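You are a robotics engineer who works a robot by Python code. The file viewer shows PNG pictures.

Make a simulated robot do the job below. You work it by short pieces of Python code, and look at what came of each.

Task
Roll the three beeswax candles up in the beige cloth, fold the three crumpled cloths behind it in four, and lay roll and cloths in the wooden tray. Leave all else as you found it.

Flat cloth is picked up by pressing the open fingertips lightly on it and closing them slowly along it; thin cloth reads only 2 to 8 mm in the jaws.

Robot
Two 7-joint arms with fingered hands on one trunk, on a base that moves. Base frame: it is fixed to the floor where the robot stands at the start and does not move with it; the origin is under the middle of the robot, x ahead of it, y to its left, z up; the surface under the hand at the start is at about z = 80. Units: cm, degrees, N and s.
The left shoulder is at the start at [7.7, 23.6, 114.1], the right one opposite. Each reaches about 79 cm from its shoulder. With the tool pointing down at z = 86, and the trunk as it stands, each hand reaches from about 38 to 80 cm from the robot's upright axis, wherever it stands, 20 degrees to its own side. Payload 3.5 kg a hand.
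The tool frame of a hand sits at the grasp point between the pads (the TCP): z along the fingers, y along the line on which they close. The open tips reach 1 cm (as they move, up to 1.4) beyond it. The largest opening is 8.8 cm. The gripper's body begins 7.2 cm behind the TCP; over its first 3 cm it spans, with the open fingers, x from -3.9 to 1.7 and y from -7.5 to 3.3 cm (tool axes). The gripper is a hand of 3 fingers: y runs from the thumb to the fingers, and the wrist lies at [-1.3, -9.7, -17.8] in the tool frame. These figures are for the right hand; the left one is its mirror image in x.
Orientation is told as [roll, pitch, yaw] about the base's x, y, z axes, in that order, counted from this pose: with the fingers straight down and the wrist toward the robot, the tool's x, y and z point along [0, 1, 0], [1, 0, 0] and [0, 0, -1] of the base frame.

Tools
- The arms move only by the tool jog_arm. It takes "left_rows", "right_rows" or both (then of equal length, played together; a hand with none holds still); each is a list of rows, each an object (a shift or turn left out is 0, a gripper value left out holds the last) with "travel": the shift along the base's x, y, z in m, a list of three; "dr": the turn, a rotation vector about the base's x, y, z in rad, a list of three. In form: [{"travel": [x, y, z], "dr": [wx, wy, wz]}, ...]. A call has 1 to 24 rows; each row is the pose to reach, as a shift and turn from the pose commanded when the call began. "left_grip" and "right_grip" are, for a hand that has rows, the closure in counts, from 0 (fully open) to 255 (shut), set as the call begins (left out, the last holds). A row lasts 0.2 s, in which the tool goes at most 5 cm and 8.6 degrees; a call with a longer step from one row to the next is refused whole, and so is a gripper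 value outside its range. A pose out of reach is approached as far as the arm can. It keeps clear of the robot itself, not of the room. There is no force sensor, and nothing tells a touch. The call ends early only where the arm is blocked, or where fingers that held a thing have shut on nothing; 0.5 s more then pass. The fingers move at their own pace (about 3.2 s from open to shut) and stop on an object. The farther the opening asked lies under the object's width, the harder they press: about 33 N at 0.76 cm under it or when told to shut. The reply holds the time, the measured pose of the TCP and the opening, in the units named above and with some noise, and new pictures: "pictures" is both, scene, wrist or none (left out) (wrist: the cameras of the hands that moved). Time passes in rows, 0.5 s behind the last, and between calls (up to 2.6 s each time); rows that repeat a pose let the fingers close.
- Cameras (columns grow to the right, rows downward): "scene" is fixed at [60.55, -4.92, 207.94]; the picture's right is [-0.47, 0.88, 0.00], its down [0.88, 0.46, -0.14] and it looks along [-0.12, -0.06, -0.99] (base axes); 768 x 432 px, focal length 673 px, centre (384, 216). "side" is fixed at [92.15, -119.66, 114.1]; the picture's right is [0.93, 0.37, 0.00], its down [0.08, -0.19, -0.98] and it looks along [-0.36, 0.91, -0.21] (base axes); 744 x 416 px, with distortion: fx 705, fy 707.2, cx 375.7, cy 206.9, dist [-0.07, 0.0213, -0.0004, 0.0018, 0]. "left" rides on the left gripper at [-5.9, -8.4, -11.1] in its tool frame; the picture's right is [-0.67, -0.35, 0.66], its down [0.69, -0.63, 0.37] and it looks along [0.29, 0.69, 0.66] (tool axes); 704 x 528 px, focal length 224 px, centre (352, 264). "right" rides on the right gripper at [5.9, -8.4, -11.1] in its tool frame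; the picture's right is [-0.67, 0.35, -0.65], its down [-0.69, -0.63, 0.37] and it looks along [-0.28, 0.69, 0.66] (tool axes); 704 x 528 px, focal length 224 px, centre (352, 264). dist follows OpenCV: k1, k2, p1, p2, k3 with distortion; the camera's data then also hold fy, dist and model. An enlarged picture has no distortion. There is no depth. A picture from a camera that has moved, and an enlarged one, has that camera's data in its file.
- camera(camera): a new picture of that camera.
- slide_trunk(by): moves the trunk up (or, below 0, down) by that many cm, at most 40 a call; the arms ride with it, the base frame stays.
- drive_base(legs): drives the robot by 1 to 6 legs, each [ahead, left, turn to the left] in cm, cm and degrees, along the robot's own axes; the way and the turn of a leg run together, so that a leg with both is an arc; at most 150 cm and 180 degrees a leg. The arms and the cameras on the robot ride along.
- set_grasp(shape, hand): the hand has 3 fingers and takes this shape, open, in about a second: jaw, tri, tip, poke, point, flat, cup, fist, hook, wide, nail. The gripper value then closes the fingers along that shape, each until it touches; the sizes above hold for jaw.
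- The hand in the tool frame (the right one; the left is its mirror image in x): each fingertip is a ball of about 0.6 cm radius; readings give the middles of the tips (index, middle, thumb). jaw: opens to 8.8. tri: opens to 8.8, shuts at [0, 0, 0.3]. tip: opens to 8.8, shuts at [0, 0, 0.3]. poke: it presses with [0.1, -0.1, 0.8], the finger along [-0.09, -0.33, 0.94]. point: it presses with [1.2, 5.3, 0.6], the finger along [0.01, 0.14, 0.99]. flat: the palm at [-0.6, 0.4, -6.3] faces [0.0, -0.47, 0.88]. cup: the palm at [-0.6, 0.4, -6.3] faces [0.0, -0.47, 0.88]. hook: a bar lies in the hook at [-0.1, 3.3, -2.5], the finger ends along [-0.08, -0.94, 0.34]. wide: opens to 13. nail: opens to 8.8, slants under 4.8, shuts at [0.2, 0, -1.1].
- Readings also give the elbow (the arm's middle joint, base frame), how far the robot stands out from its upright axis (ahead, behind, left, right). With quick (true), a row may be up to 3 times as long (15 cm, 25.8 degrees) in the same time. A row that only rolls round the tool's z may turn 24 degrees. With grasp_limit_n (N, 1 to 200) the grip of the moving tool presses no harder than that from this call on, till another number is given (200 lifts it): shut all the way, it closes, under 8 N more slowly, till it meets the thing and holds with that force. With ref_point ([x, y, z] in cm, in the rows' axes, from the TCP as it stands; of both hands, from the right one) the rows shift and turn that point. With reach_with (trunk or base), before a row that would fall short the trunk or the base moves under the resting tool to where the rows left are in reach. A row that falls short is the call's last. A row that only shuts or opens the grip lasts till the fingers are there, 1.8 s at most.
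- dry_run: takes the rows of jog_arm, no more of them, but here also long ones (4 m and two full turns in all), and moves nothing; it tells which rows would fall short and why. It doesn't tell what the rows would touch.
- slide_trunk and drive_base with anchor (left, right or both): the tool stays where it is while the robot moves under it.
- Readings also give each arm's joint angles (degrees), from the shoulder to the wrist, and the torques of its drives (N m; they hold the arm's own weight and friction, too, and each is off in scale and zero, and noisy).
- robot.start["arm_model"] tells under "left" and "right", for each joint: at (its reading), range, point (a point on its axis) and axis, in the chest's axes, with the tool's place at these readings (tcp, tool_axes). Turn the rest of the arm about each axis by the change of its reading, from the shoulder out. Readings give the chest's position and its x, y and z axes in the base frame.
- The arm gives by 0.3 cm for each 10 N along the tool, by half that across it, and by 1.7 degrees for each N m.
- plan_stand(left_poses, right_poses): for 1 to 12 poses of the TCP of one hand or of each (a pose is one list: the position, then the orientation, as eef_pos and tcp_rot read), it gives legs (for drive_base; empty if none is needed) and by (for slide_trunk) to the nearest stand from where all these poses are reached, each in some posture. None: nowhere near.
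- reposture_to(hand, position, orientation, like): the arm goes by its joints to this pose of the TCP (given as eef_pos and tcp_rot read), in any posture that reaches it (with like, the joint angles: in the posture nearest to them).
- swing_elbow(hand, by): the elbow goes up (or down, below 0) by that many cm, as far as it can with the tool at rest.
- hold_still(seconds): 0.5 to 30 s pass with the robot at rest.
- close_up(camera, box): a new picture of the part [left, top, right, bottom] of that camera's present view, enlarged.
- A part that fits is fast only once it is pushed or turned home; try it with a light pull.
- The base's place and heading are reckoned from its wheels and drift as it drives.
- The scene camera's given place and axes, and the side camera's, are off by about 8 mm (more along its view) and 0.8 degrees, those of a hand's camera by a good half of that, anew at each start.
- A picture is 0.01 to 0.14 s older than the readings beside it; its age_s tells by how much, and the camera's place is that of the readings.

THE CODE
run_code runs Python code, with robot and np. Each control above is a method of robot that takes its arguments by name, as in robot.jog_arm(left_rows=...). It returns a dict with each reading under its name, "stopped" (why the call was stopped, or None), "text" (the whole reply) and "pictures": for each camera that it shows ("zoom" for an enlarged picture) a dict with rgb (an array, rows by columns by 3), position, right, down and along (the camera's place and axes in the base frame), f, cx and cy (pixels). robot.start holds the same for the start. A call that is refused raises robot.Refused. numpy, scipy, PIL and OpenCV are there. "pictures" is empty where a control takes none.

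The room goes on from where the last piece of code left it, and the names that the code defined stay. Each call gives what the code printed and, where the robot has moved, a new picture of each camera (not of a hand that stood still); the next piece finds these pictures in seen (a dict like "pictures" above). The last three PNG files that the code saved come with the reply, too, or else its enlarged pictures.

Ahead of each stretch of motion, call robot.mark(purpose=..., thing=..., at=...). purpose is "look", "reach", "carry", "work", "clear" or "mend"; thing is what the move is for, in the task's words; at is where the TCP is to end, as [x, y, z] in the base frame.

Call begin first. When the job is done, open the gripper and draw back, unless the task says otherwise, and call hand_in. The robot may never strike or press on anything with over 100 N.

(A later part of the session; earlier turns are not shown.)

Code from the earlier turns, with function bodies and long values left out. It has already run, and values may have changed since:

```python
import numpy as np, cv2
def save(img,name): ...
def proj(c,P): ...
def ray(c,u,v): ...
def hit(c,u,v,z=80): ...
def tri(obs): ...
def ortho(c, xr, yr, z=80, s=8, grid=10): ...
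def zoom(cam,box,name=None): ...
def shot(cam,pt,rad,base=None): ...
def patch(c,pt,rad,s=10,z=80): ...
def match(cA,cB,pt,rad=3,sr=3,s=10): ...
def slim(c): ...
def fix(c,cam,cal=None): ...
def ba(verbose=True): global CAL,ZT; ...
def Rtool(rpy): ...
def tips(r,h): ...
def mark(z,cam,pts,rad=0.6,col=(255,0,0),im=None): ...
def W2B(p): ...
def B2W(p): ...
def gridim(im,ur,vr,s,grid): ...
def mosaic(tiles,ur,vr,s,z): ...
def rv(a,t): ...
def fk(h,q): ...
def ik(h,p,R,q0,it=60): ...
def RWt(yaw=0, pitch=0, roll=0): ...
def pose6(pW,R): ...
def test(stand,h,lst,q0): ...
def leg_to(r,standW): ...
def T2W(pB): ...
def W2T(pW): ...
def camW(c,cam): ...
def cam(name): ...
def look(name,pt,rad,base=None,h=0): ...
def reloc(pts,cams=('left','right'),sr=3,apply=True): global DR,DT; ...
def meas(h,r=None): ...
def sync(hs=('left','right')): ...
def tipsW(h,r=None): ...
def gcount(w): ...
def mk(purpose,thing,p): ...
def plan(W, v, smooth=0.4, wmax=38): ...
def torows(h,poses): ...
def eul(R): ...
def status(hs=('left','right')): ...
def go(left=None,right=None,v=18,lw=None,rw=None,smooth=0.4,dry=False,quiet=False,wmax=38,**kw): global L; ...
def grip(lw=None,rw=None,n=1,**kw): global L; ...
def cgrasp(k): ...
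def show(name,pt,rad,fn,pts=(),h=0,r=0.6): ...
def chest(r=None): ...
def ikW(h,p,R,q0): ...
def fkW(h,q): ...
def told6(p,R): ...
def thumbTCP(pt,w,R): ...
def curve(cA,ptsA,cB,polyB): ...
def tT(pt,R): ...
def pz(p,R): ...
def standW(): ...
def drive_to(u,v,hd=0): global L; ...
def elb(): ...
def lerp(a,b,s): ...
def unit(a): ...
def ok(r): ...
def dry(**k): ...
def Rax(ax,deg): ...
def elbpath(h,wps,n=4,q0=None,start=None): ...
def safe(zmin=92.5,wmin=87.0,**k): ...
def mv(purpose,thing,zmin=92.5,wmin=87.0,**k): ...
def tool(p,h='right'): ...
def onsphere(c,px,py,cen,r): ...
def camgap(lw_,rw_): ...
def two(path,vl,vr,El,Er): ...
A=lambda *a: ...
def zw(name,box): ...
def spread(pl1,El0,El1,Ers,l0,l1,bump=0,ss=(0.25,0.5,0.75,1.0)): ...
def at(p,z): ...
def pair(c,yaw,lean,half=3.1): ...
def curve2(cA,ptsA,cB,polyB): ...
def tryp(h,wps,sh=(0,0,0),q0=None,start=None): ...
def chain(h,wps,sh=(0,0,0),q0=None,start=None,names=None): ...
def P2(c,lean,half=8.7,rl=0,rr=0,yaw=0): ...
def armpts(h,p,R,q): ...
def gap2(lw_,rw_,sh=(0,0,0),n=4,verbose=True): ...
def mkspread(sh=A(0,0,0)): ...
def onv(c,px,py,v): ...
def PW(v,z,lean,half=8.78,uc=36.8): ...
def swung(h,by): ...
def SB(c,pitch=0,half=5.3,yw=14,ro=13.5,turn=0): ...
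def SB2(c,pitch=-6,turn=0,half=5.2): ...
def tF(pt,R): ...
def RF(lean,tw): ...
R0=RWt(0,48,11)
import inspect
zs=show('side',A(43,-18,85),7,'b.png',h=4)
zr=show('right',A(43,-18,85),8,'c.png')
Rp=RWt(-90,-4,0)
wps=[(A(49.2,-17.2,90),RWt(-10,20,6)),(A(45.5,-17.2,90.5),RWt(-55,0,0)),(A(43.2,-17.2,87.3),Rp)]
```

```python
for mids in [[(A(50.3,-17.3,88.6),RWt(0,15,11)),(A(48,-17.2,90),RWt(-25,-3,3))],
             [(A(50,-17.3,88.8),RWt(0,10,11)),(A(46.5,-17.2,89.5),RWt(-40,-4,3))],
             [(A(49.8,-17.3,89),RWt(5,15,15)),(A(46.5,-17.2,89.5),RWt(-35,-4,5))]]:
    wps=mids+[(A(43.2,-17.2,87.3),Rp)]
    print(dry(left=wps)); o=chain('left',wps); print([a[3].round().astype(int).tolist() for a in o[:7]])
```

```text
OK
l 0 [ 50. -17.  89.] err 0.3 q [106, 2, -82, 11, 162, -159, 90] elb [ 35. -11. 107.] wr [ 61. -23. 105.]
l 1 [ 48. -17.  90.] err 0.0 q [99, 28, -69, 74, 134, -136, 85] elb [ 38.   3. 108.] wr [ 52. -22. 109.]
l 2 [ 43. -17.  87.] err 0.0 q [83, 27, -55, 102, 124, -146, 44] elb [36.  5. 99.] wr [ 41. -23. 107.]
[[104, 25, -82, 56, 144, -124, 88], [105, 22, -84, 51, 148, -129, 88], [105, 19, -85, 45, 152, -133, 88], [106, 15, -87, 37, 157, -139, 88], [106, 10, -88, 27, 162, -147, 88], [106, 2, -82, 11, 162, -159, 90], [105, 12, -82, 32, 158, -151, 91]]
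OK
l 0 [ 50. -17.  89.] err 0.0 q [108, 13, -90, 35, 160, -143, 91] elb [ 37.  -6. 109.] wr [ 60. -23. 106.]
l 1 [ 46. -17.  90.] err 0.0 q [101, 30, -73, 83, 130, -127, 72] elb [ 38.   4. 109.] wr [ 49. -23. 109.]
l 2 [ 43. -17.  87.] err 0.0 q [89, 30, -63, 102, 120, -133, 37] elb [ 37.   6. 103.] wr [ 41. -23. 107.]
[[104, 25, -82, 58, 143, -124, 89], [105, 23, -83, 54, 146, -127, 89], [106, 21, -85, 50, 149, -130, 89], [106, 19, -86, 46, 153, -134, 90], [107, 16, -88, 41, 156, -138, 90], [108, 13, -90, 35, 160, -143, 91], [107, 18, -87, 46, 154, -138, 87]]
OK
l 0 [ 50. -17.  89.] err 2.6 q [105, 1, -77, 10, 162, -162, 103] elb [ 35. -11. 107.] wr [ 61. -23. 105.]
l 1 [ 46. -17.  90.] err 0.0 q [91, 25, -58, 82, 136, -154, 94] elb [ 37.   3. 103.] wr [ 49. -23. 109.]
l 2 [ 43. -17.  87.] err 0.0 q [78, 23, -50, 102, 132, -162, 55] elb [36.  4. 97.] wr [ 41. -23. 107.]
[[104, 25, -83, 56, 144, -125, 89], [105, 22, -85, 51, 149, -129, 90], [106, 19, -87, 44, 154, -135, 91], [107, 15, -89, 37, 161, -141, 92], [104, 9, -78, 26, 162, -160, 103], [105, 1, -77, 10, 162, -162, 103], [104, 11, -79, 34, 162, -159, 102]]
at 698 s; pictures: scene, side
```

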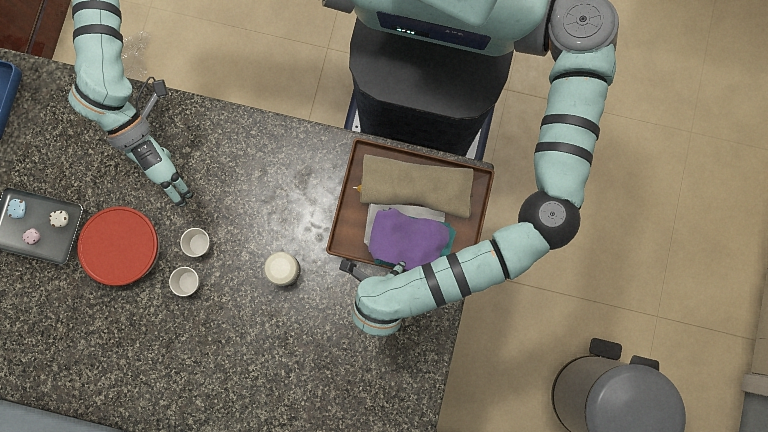

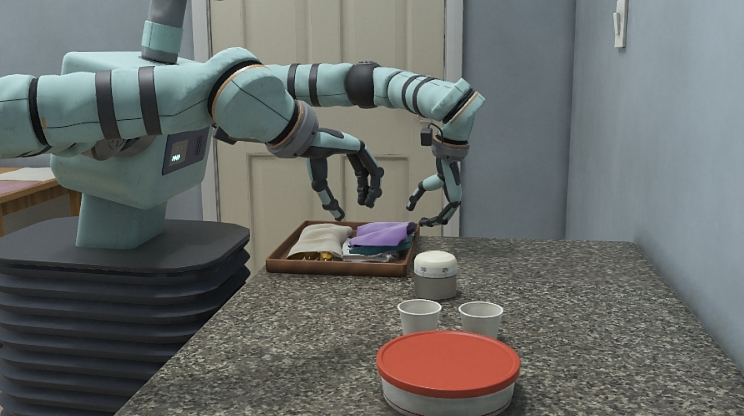

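```python
wps=[(A(50,-17.3,89.1),RWt(0,9,11)),(A(46.5,-17.2,89.7),RWt(-40,-4,3)),(A(43.2,-17.2,87.3),Rp)]
if mv('reach','purple cloth',left=wps,lw=6.4):
    print(tipsW('left'))
    T=tipsW('left')
    show('scene',A(42,-17,84.5),9,'a.png',pts=[at(t,84.5) for t in T])
    show('right',A(43,-18,85),9,'b.png')
    show('left',A(43,-17,84),9,'c.png',pts=[at(t,84.3) for t in T])
```

```text
left lowest elbow [ 37.   6. 103.] wrist [ 59. -23. 106.] ikerr 0.0 q [89, 30, -63, 102, 120, -132, 37]
dry OK
t 701.4 17 rows
left at [ 43.17 -17.24  87.31] rpy [  0.1  -3.6 -89.7] err [-0.03 -0.04  0.01] 0.5 w 6.08 q [88, 30, -61, 103, 122, -136, 40]
elbows [ 37.   5. 102.] [  7. -76. 109.]
[[ 42.79265908 -19.60101467  84.43174431]
 [ 44.14635472 -19.84996146  84.63870716]
 [ 43.18125815 -14.39128301  89.83416847]]
at 701 s; pictures: scene, left, side, a.png, b.png, c.png
```

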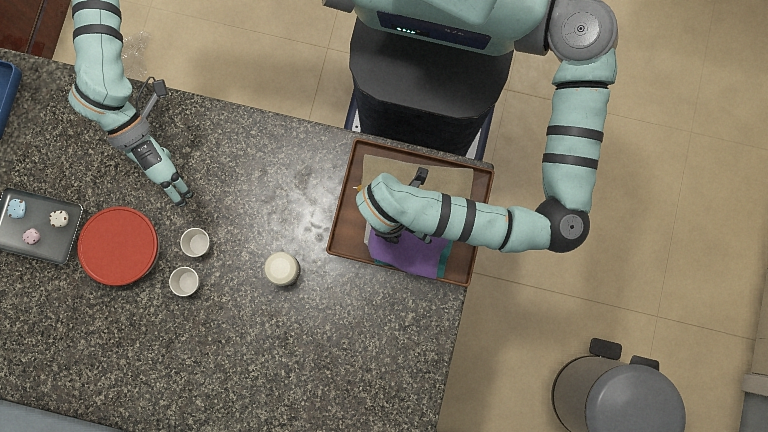

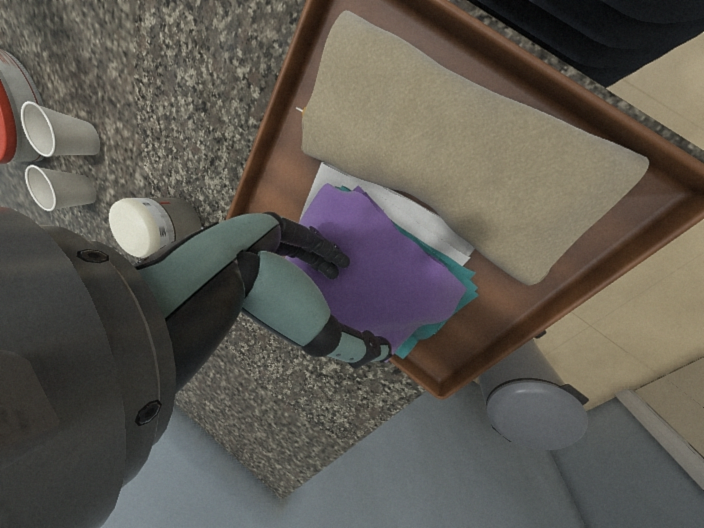

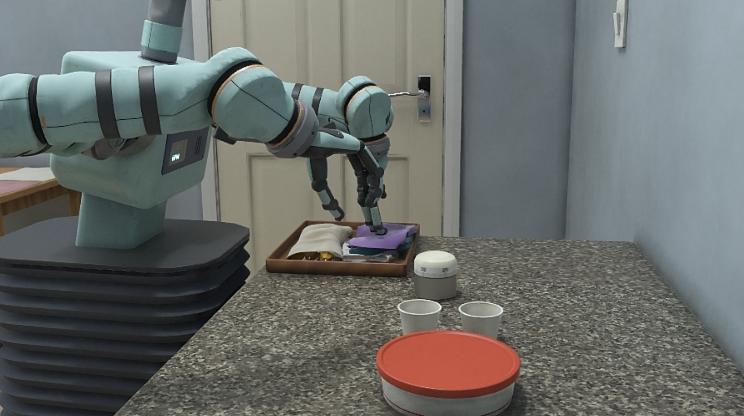

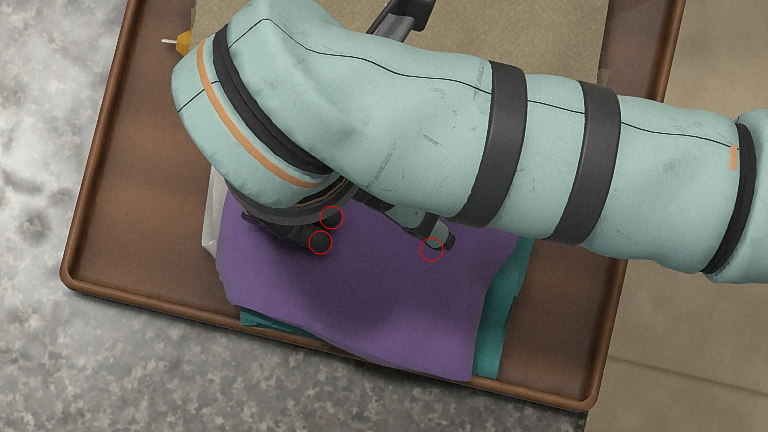

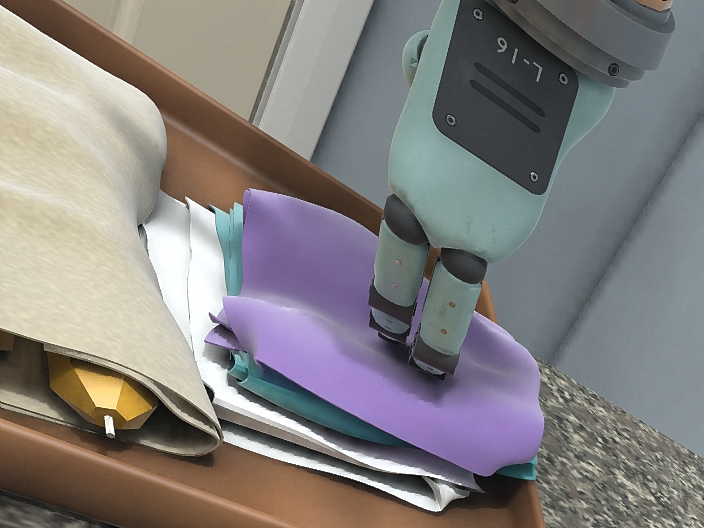

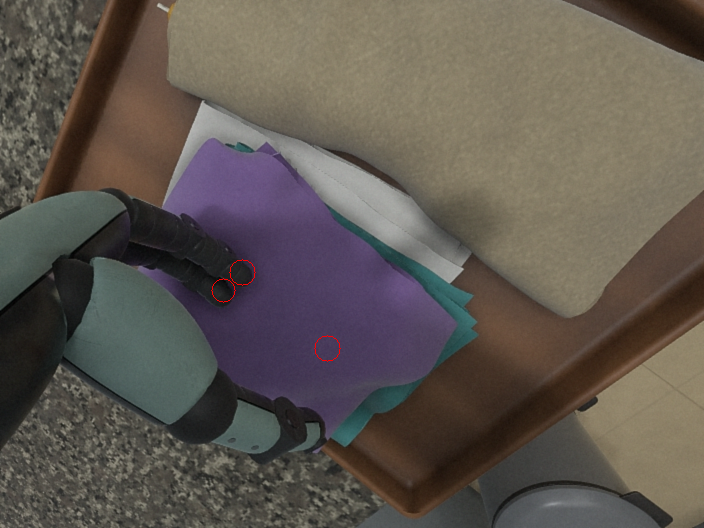

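```python
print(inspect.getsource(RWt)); print(R0)
Rold=R0
R0=np.array([[0,1,0],[1,0,0],[0,0,-1.]]).T
print(R0)
print(np.abs((RWt(0,48,11))-Rold).max() if isinstance(Rold,np.ndarray) else type(Rold))
status()
# which globals do helpers use?
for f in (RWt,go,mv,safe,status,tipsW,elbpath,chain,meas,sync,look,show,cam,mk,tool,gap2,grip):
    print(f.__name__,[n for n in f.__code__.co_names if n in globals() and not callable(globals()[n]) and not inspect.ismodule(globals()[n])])
```

```text
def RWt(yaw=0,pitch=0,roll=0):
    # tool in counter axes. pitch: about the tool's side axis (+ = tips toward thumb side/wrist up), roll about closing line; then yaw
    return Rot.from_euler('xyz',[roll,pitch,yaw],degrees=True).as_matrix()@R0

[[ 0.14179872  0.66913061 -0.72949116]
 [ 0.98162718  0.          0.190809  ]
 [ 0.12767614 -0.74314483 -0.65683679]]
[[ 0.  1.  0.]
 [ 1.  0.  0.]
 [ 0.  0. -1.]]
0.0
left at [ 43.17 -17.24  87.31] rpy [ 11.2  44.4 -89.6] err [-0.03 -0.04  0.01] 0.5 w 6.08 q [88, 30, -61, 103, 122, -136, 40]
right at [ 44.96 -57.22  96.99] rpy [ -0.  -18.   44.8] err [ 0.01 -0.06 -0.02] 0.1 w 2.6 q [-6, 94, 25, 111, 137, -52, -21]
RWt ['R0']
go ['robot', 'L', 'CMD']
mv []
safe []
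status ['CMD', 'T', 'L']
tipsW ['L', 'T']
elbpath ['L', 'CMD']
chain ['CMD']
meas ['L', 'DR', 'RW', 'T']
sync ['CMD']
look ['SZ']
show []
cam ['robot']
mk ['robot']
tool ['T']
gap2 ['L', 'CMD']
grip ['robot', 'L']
at 701 s; pictures: none, as the robot has not moved
```

```python
import re
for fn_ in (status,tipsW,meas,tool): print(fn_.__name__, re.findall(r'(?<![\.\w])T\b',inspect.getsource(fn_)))
Rp=RWt(-90,-4,0)
wps=[(A(43.2,-17.2,85.5),Rp)]
chain('left',wps+[(A(43.2,-17.2,83.6),Rp)])
print(dry(left=wps+[(A(43.2,-17.2,83.6),Rp)]))
```

```text
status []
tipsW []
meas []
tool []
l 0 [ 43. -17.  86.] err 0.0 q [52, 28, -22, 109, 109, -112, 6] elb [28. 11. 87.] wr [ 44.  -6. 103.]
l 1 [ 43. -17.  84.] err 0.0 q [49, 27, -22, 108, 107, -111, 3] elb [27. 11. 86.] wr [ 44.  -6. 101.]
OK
at 701 s; pictures: scene, side
```

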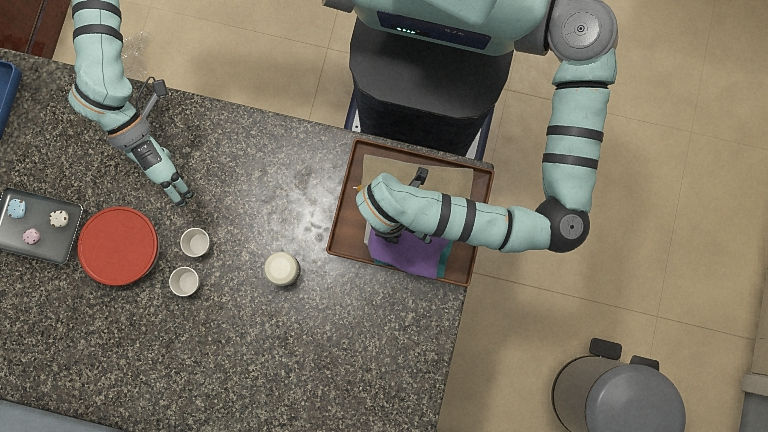

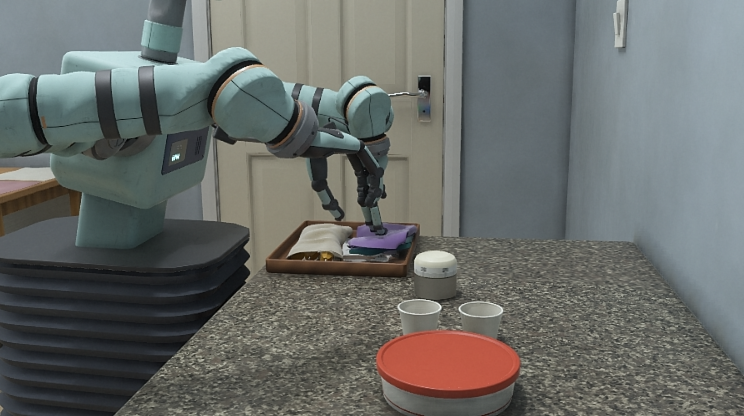

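```python
if mv('work','purple cloth',left=wps,zmin=84):
    print(tipsW('left').round(1))
    mk('work','purple cloth',A(43.2,-17.2,83.65))
    go(left=[(A(43.2,-17.2,83.65),Rp)],v=[('t',0.8)],lw=8.6)
    print(tipsW('left').round(1))
    show('scene',A(42,-17,84.5),9,'a.png')
    show('right',A(43,-18,84),9,'b.png')
    show('left',A(43,-17,84),9,'c.png')
```

```text
left lowest elbow [28. 11. 87.] wrist [ 44.  -6. 103.] ikerr 0.0 q [52, 28, -22, 109, 109, -112, 6]
dry OK
t 703.5 9 rows
left at [ 43.17 -17.27  85.47] rpy [ -0.1  -3.8 -89.9] err [-0.03 -0.07 -0.03] 0.2 w 6.08 q [52, 29, -22, 110, 110, -111, 7]
elbows [28. 12. 87.] [  7. -76. 109.]
[[ 42.7 -21.1  85.4]
 [ 44.1 -21.   85.5]
 [ 43.2 -13.5  85. ]]
t 705.1 6 rows
left at [ 43.17 -17.21  83.62] rpy [ -0.1  -3.7 -89.9] err [-0.03 -0.01 -0.03] 0.3 w 8.1 q [49, 27, -22, 109, 107, -111, 5]
[[ 42.7 -21.8  83.6]
 [ 44.  -22.   83.7]
 [ 43.2 -12.2  83.2]]
at 705 s; pictures: scene, left, side, a.png, b.png, c.png
```

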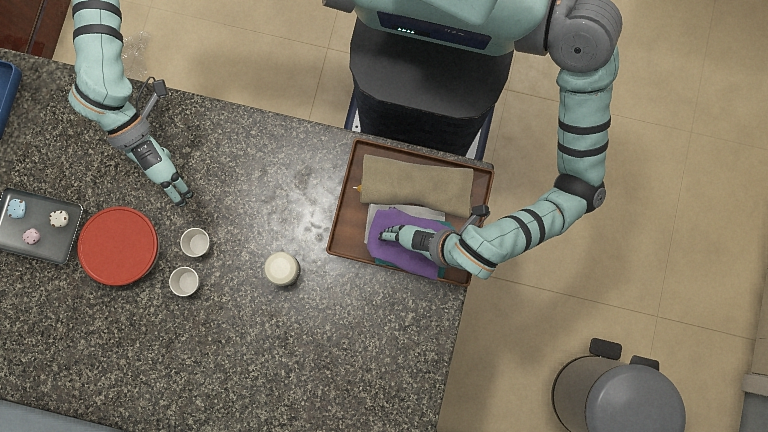

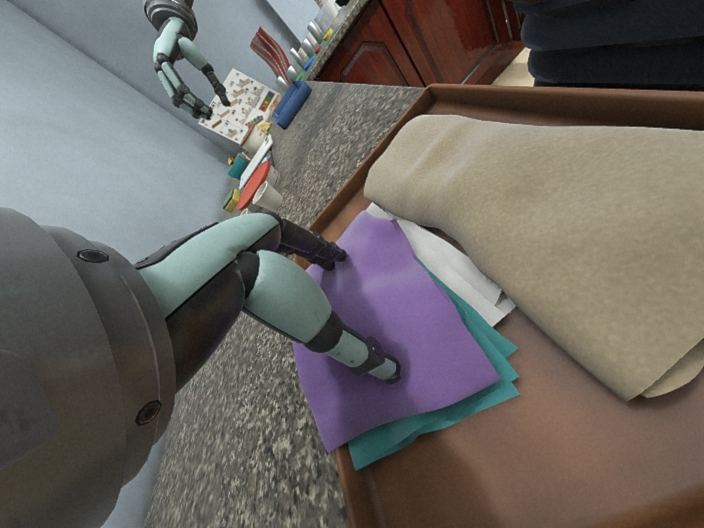

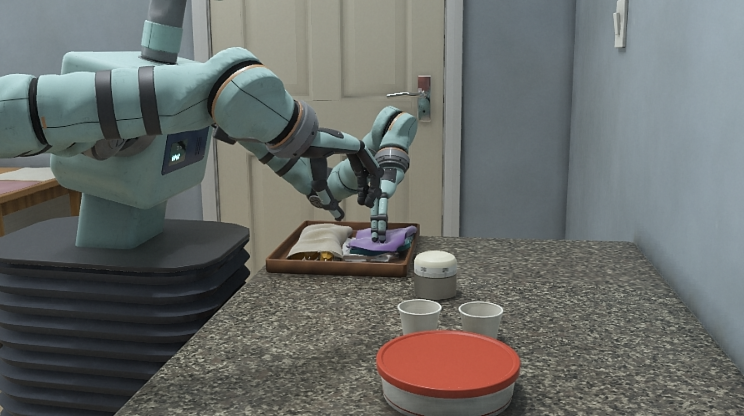

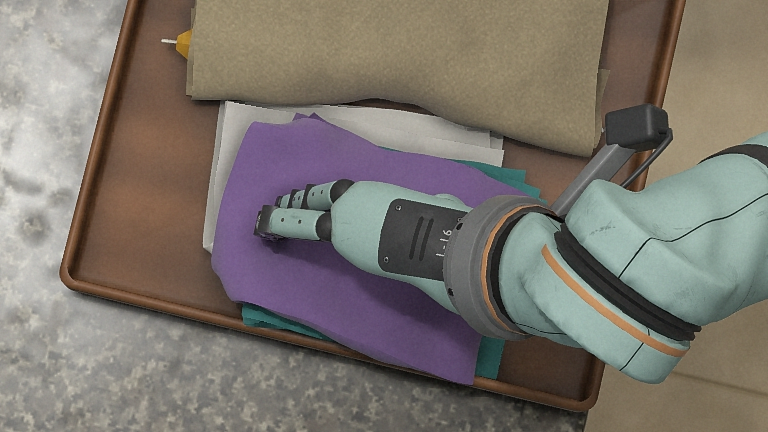

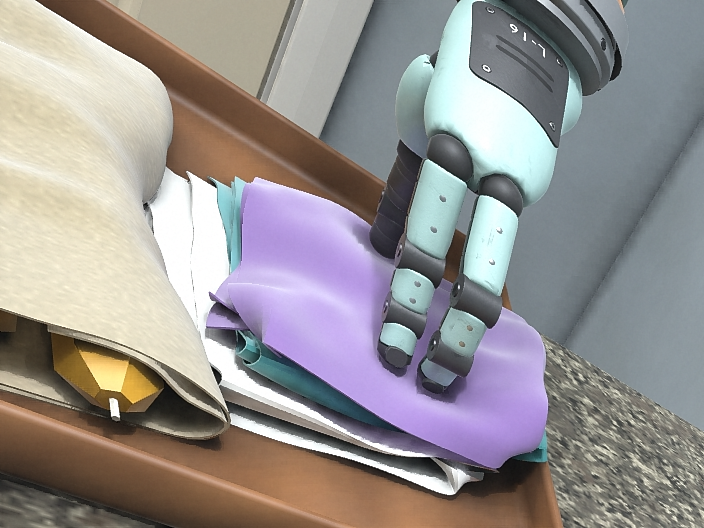

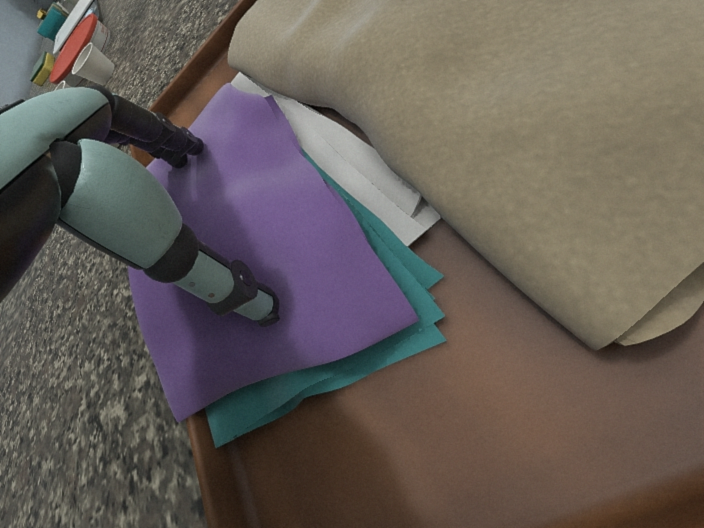

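```python
wps=[(A(43.2,-17.2,86.3),Rp),(A(46.3,-16.8,88.6),Rp)]
if mv('reach','purple cloth',left=wps,zmin=84):
    z_=look('scene',A(42,-17,84.5),10)
    save(gridim(ortho(z_,(33,53),(-30,-4),z=84,s=36,grid=0),(33,53),(-30,-4),36,2),'a.png')
    zr=show('right',A(43,-18,84),9,'b.png')
    zs=show('side',A(43,-18,85),7,'c.png',h=4)
```

```text
left lowest elbow [27. 11. 87.] wrist [ 44.  -6. 101.] ikerr 0.0 q [58, 29, -21, 102, 114, -113, 6]
dry OK
t 706.3 4 rows
left at [ 46.26 -16.85  88.6 ] rpy [ -0.2  -3.7 -89.9] err [-0.04 -0.05 -0.  ] 0.4 w 8.1 q [58, 30, -21, 103, 114, -114, 7]
elbows [30. 11. 90.] [  7. -76. 109.]
at 706 s; pictures: scene, left, side, a.png, b.png, c.png
```

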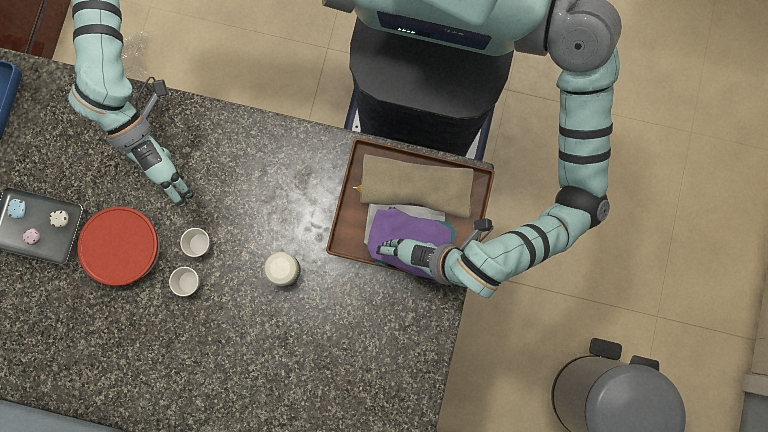

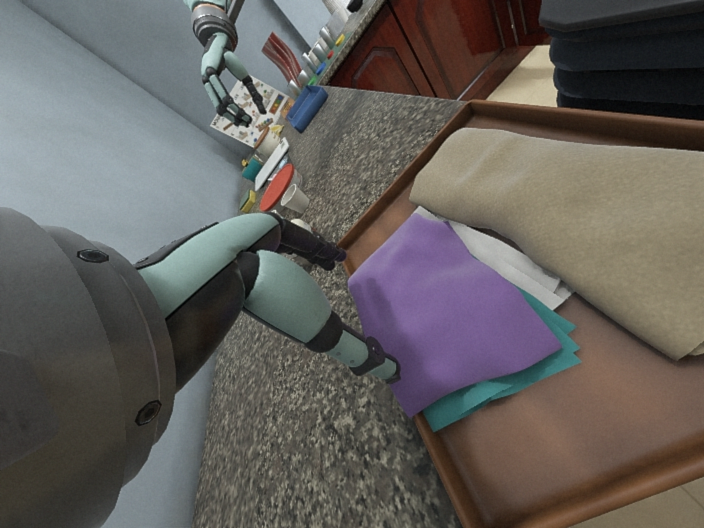

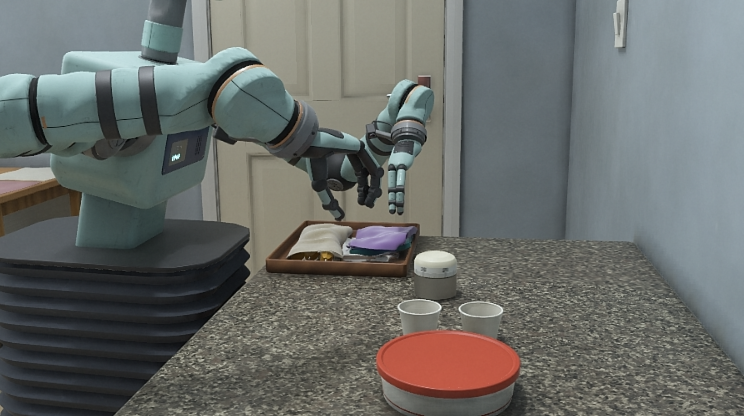

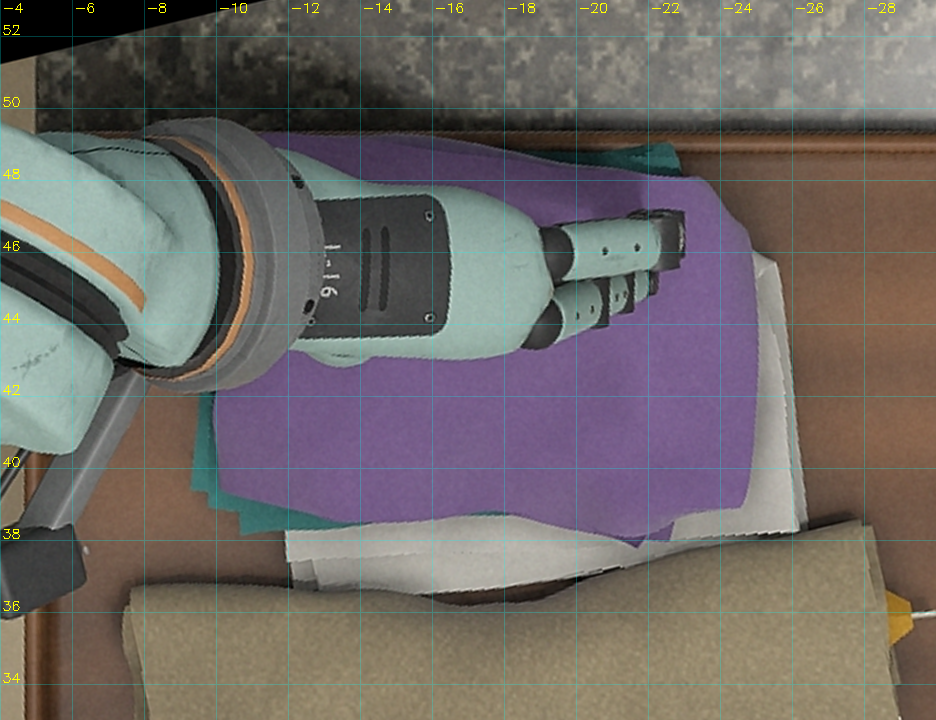

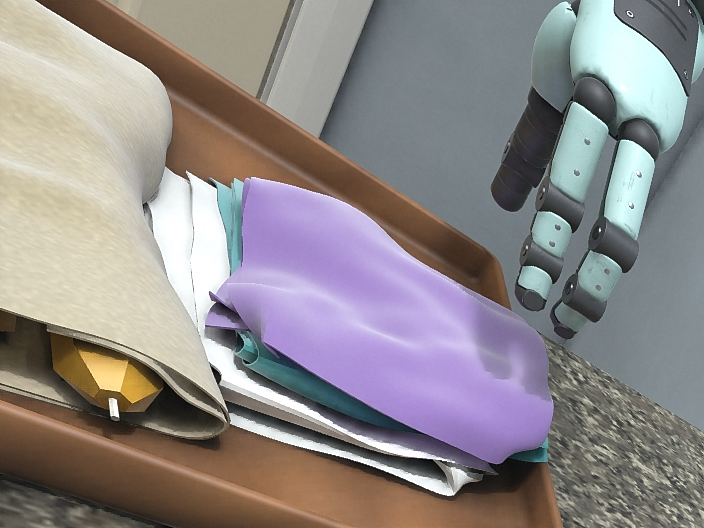

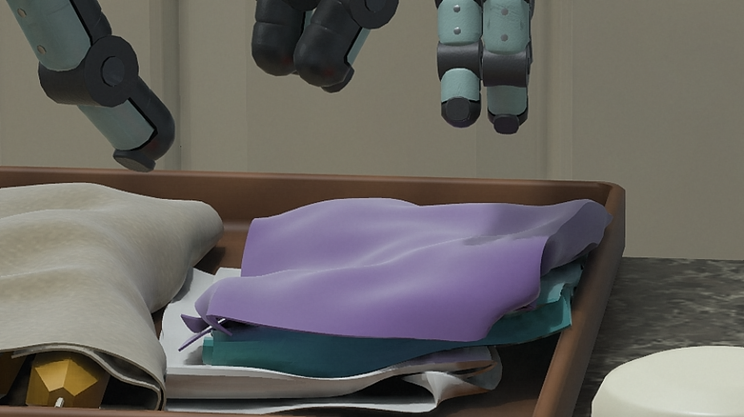

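```python
wps=[(A(46.7,-16.8,85.6),Rp),(A(46.3,-16.8,83.75),Rp),(A(45.4,-16.8,83.65),Rp),(A(45.3,-16.8,86.5),Rp)]
if mv('work','purple cloth',left=wps,v=[('t',0.4),('t',0.6),('t',0.6),('t',0.6)],zmin=84):
    z_=look('scene',A(42,-17,84.5),10)
    save(gridim(ortho(z_,(33,53),(-30,-4),z=84,s=36,grid=0),(33,53),(-30,-4),36,2),'a.png')
    zr=show('right',A(43,-18,84),9,'b.png')
    zs=show('side',A(43,-18,85),7,'c.png',h=4)
```

```text
left lowest elbow [28. 11. 87.] wrist [ 47.  -6. 101.] ikerr 0.0 q [55, 28, -21, 104, 111, -113, 5]
dry OK
t 709.2 13 rows
left at [ 45.28 -16.83  86.46] rpy [ -0.1  -3.7 -89.9] err [-0.02 -0.03 -0.04] 0.3 w 8.1 q [55, 29, -21, 105, 112, -112, 6]
elbows [29. 11. 89.] [  7. -76. 109.]
at 709 s; pictures: scene, left, side, a.png, b.png, c.png
```

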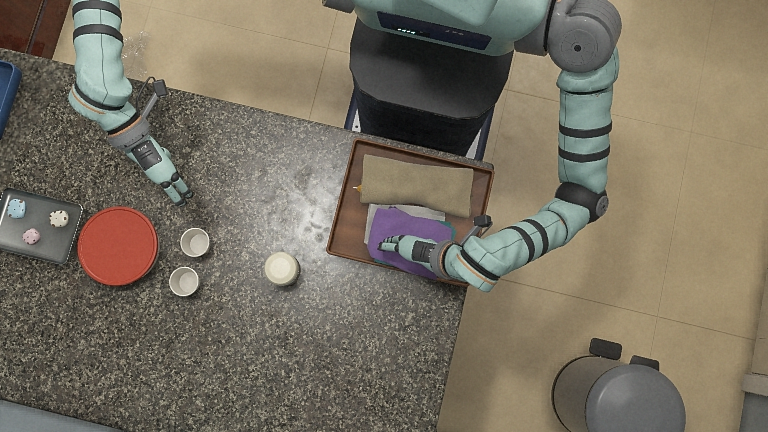

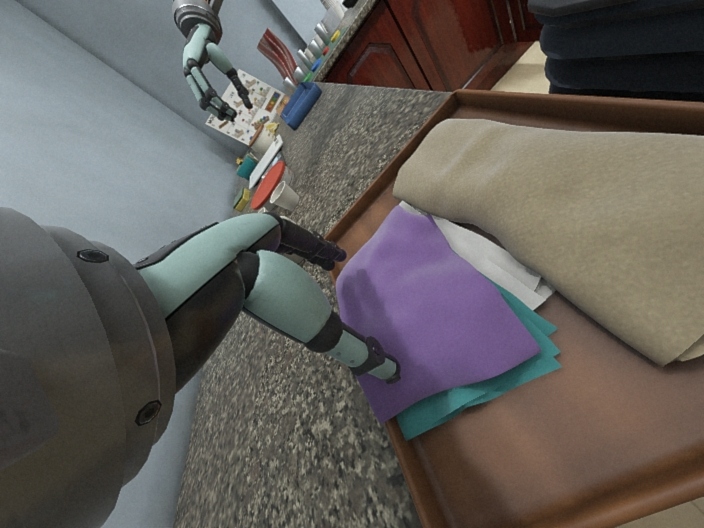

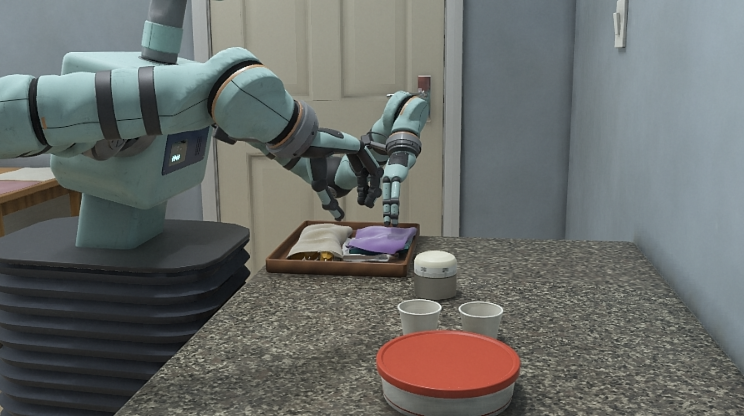

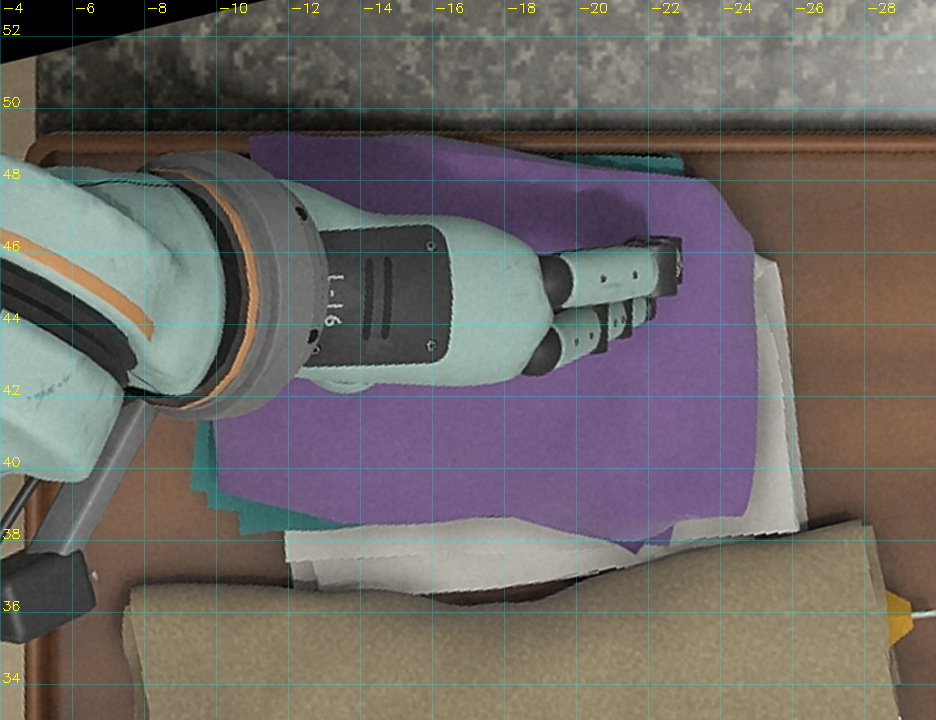

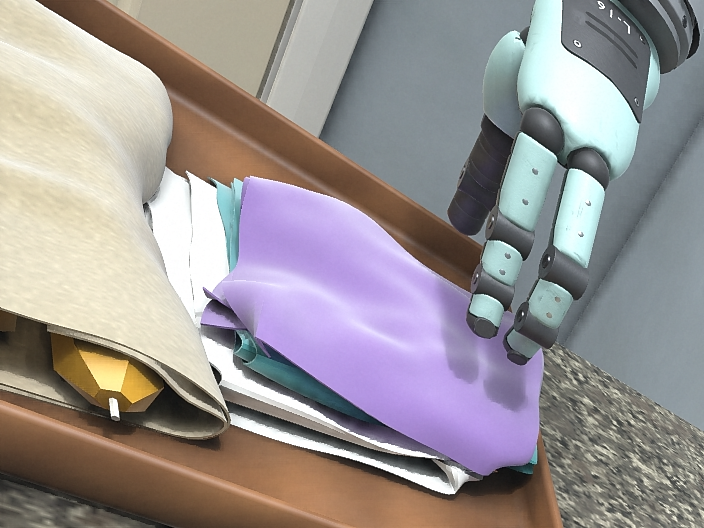

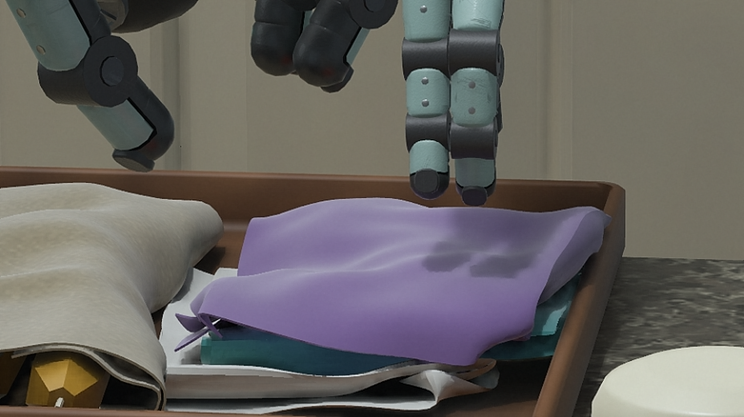

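```python
zl=show('left',A(48,-12,83),5,'a.png')
zc=show('scene',A(48,-14,83),5,'b.png')
zs=show('side',A(48,-14,83),3.5,'c.png',h=2)
```

```text
at 709 s; pictures: a.png, b.png, c.png
```

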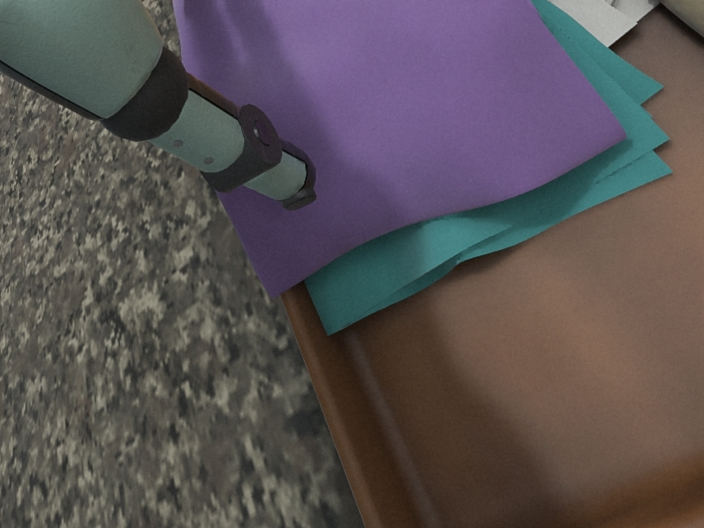

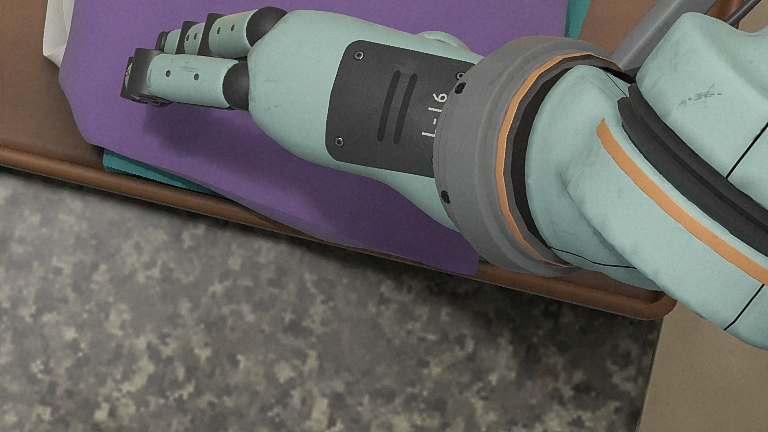

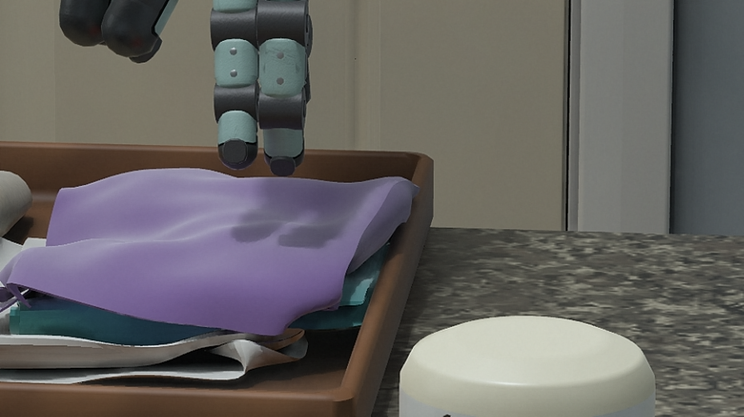

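```python
print('corner',tri([(zl,274,298),(zc,475,275)]),tri([(zl,274,298),(zs,419,187)]),tri([(zl,274,298),(zc,475,275),(zs,419,187)]))
print('tray corner',onv(zs,425,157,-5).round(2), hit(zc,660,305,82.3).round(2))
for p in [(410,205),(408,220),(398,178),(385,245),(345,275)]:
    print(p,[onv(zs,*p,v).round(1).tolist() for v in(-13,-15,-17,-20)])
print('rim scene',[hit(zc,*p,82.3).round(2).tolist() for p in [(560,285),(560,295),(560,300),(60,165),(60,175),(60,181)]])
```

```text
corner (array([ 49.20379406, -10.69870894,  82.69448137]), [0.12, 0.12]) (array([ 49.13045479, -10.56521606,  82.79054632]), [0.05, 0.05]) (array([ 49.15183885, -10.69171311,  82.782829  ]), [0.13, 0.13, 0.05])
tray corner [48.83 -5.   82.39] [48.68 -4.94 82.3 ]
(410, 205) [[49.0, -13.0, 82.8], [49.2, -15.0, 83.3], [49.3, -17.0, 83.8], [49.6, -20.0, 84.6]]
(408, 220) [[49.0, -13.0, 82.3], [49.1, -15.0, 82.8], [49.3, -17.0, 83.3], [49.5, -20.0, 84.1]]
(398, 178) [[48.6, -13.0, 83.6], [48.8, -15.0, 84.1], [49.0, -17.0, 84.6], [49.2, -20.0, 85.4]]
(385, 245) [[48.2, -13.0, 81.5], [48.4, -15.0, 82.0], [48.6, -17.0, 82.6], [48.9, -20.0, 83.3]]
(345, 275) [[47.0, -13.0, 80.5], [47.2, -15.0, 81.1], [47.4, -17.0, 81.6], [47.7, -20.0, 82.4]]
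rim scene [[48.81, -8.12, 82.3], [49.11, -8.05, 82.3], [49.26, -8.02, 82.3], [48.84, -24.26, 82.3], [49.14, -24.18, 82.3], [49.33, -24.14, 82.3]]
at 709 s; pictures: none, as the robot has not moved
```

```python
Rq=RWt(-84,-6,0)
wps=[(A(48,-16.2,87.3),Rp),(A(51,-15.6,86.3),Rq),(A(51,-15.6,84.15),Rq)]
if mv('reach','purple cloth',left=wps,v=[('t',0.6),('t',0.8),('t',0.8)],lw=2.6,zmin=84):
    print(tipsW('left').round(2))
    zl=show('left',A(49,-15,83),5,'a.png')
    zr=show('right',A(49,-16,83),5,'b.png')
    zs=show('side',A(49,-15,83),3.5,'c.png',h=2)
```

```text
left lowest elbow [29. 10. 88.] wrist [ 51.  -4. 101.] ikerr 0.0 q [55, 25, -16, 92, 105, -108, -5]
dry OK
t 712.1 13 rows
left at [ 50.96 -15.58  84.1 ] rpy [ -0.2  -5.4 -83.8] err [-0.04  0.02 -0.05] 0.7 w 2.4 q [55, 26, -17, 93, 105, -108, -4]
elbows [29. 10. 88.] [  7. -76. 109.]
[[ 50.6  -17.57  83.9 ]
 [ 52.08 -17.37  83.96]
 [ 50.78 -13.66  83.6 ]]
at 712 s; pictures: scene, left, side, a.png, b.png, c.png
```

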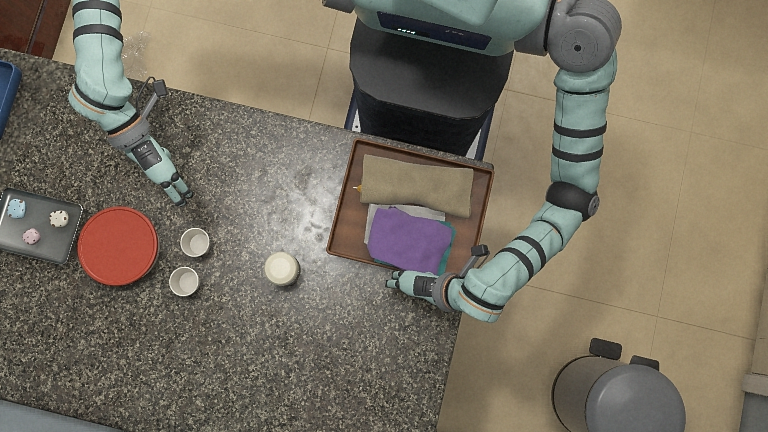

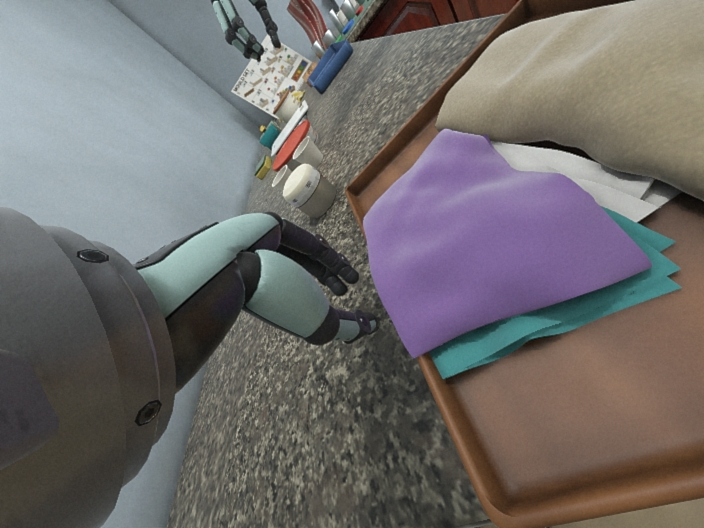

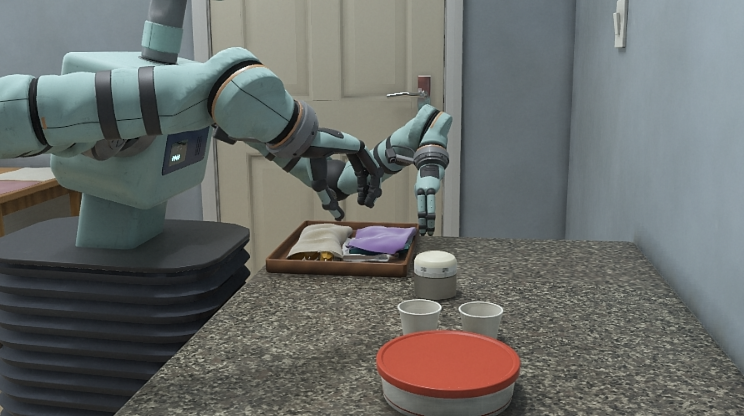

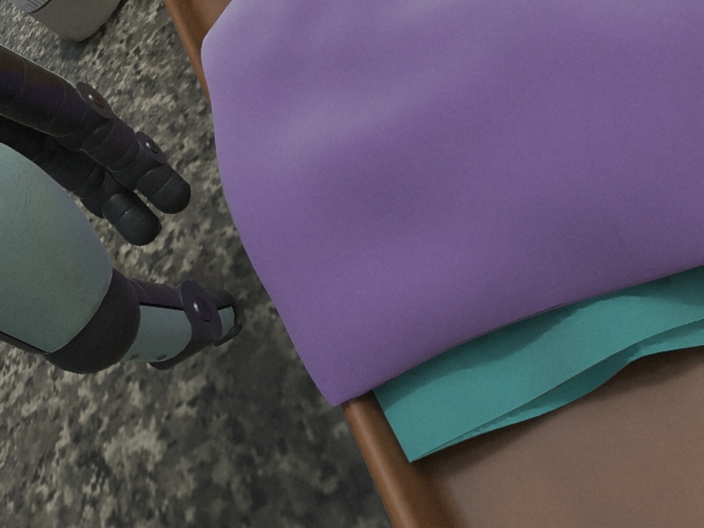

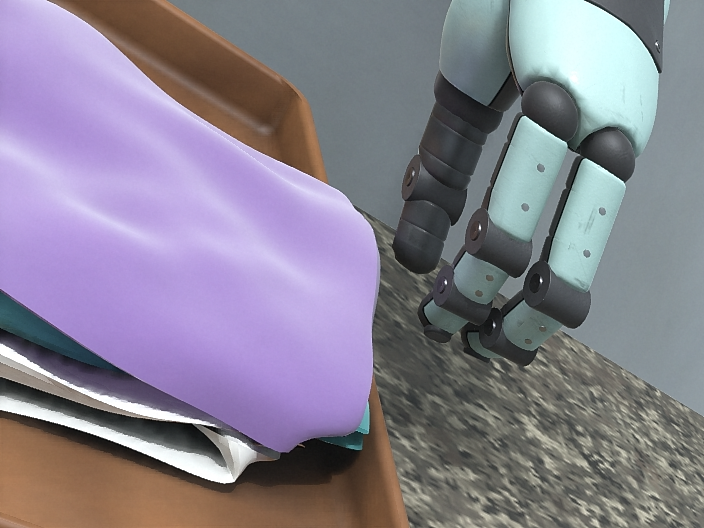

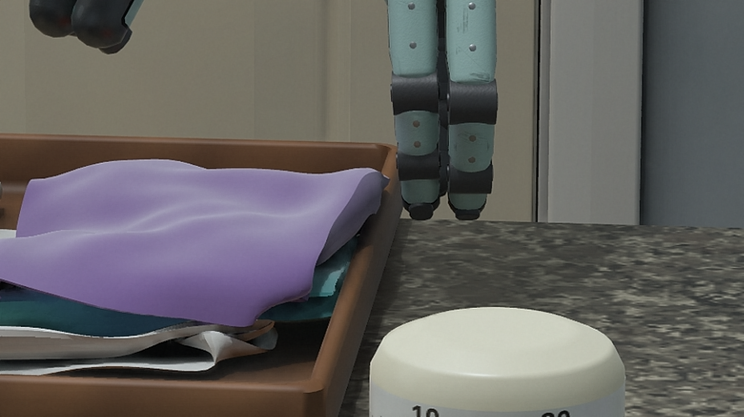

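```python
wps=[(A(50.3,-15.6,83.9),Rq),(A(48.65,-15.6,83.9),Rq)]
if mv('work','purple cloth',left=wps,v=[('t',0.4),('t',1.0)],zmin=84):
    print(tipsW('left').round(2))
    zl=show('left',A(45,-15,83),8,'a.png')
    zr=show('right',A(43,-18,84),9,'b.png')
    zs=show('side',A(43,-18,85),7,'c.png',h=4)
```

```text
left lowest elbow [28. 11. 87.] wrist [ 50.  -4. 101.] ikerr 0.0 q [52, 26, -17, 98, 105, -108, -2]
dry OK
t 714.3 9 rows
left at [ 48.63 -15.62  83.86] rpy [ -0.2  -5.4 -83.7] err [-0.02 -0.02 -0.04] 0.7 w 2.4 q [52, 26, -17, 99, 105, -109, 0]
elbows [28. 11. 87.] [  7. -76. 109.]
[[ 48.28 -17.61  83.66]
 [ 49.75 -17.41  83.72]
 [ 48.45 -13.7   83.36]]
at 714 s; pictures: scene, left, side, a.png, b.png, c.png
```

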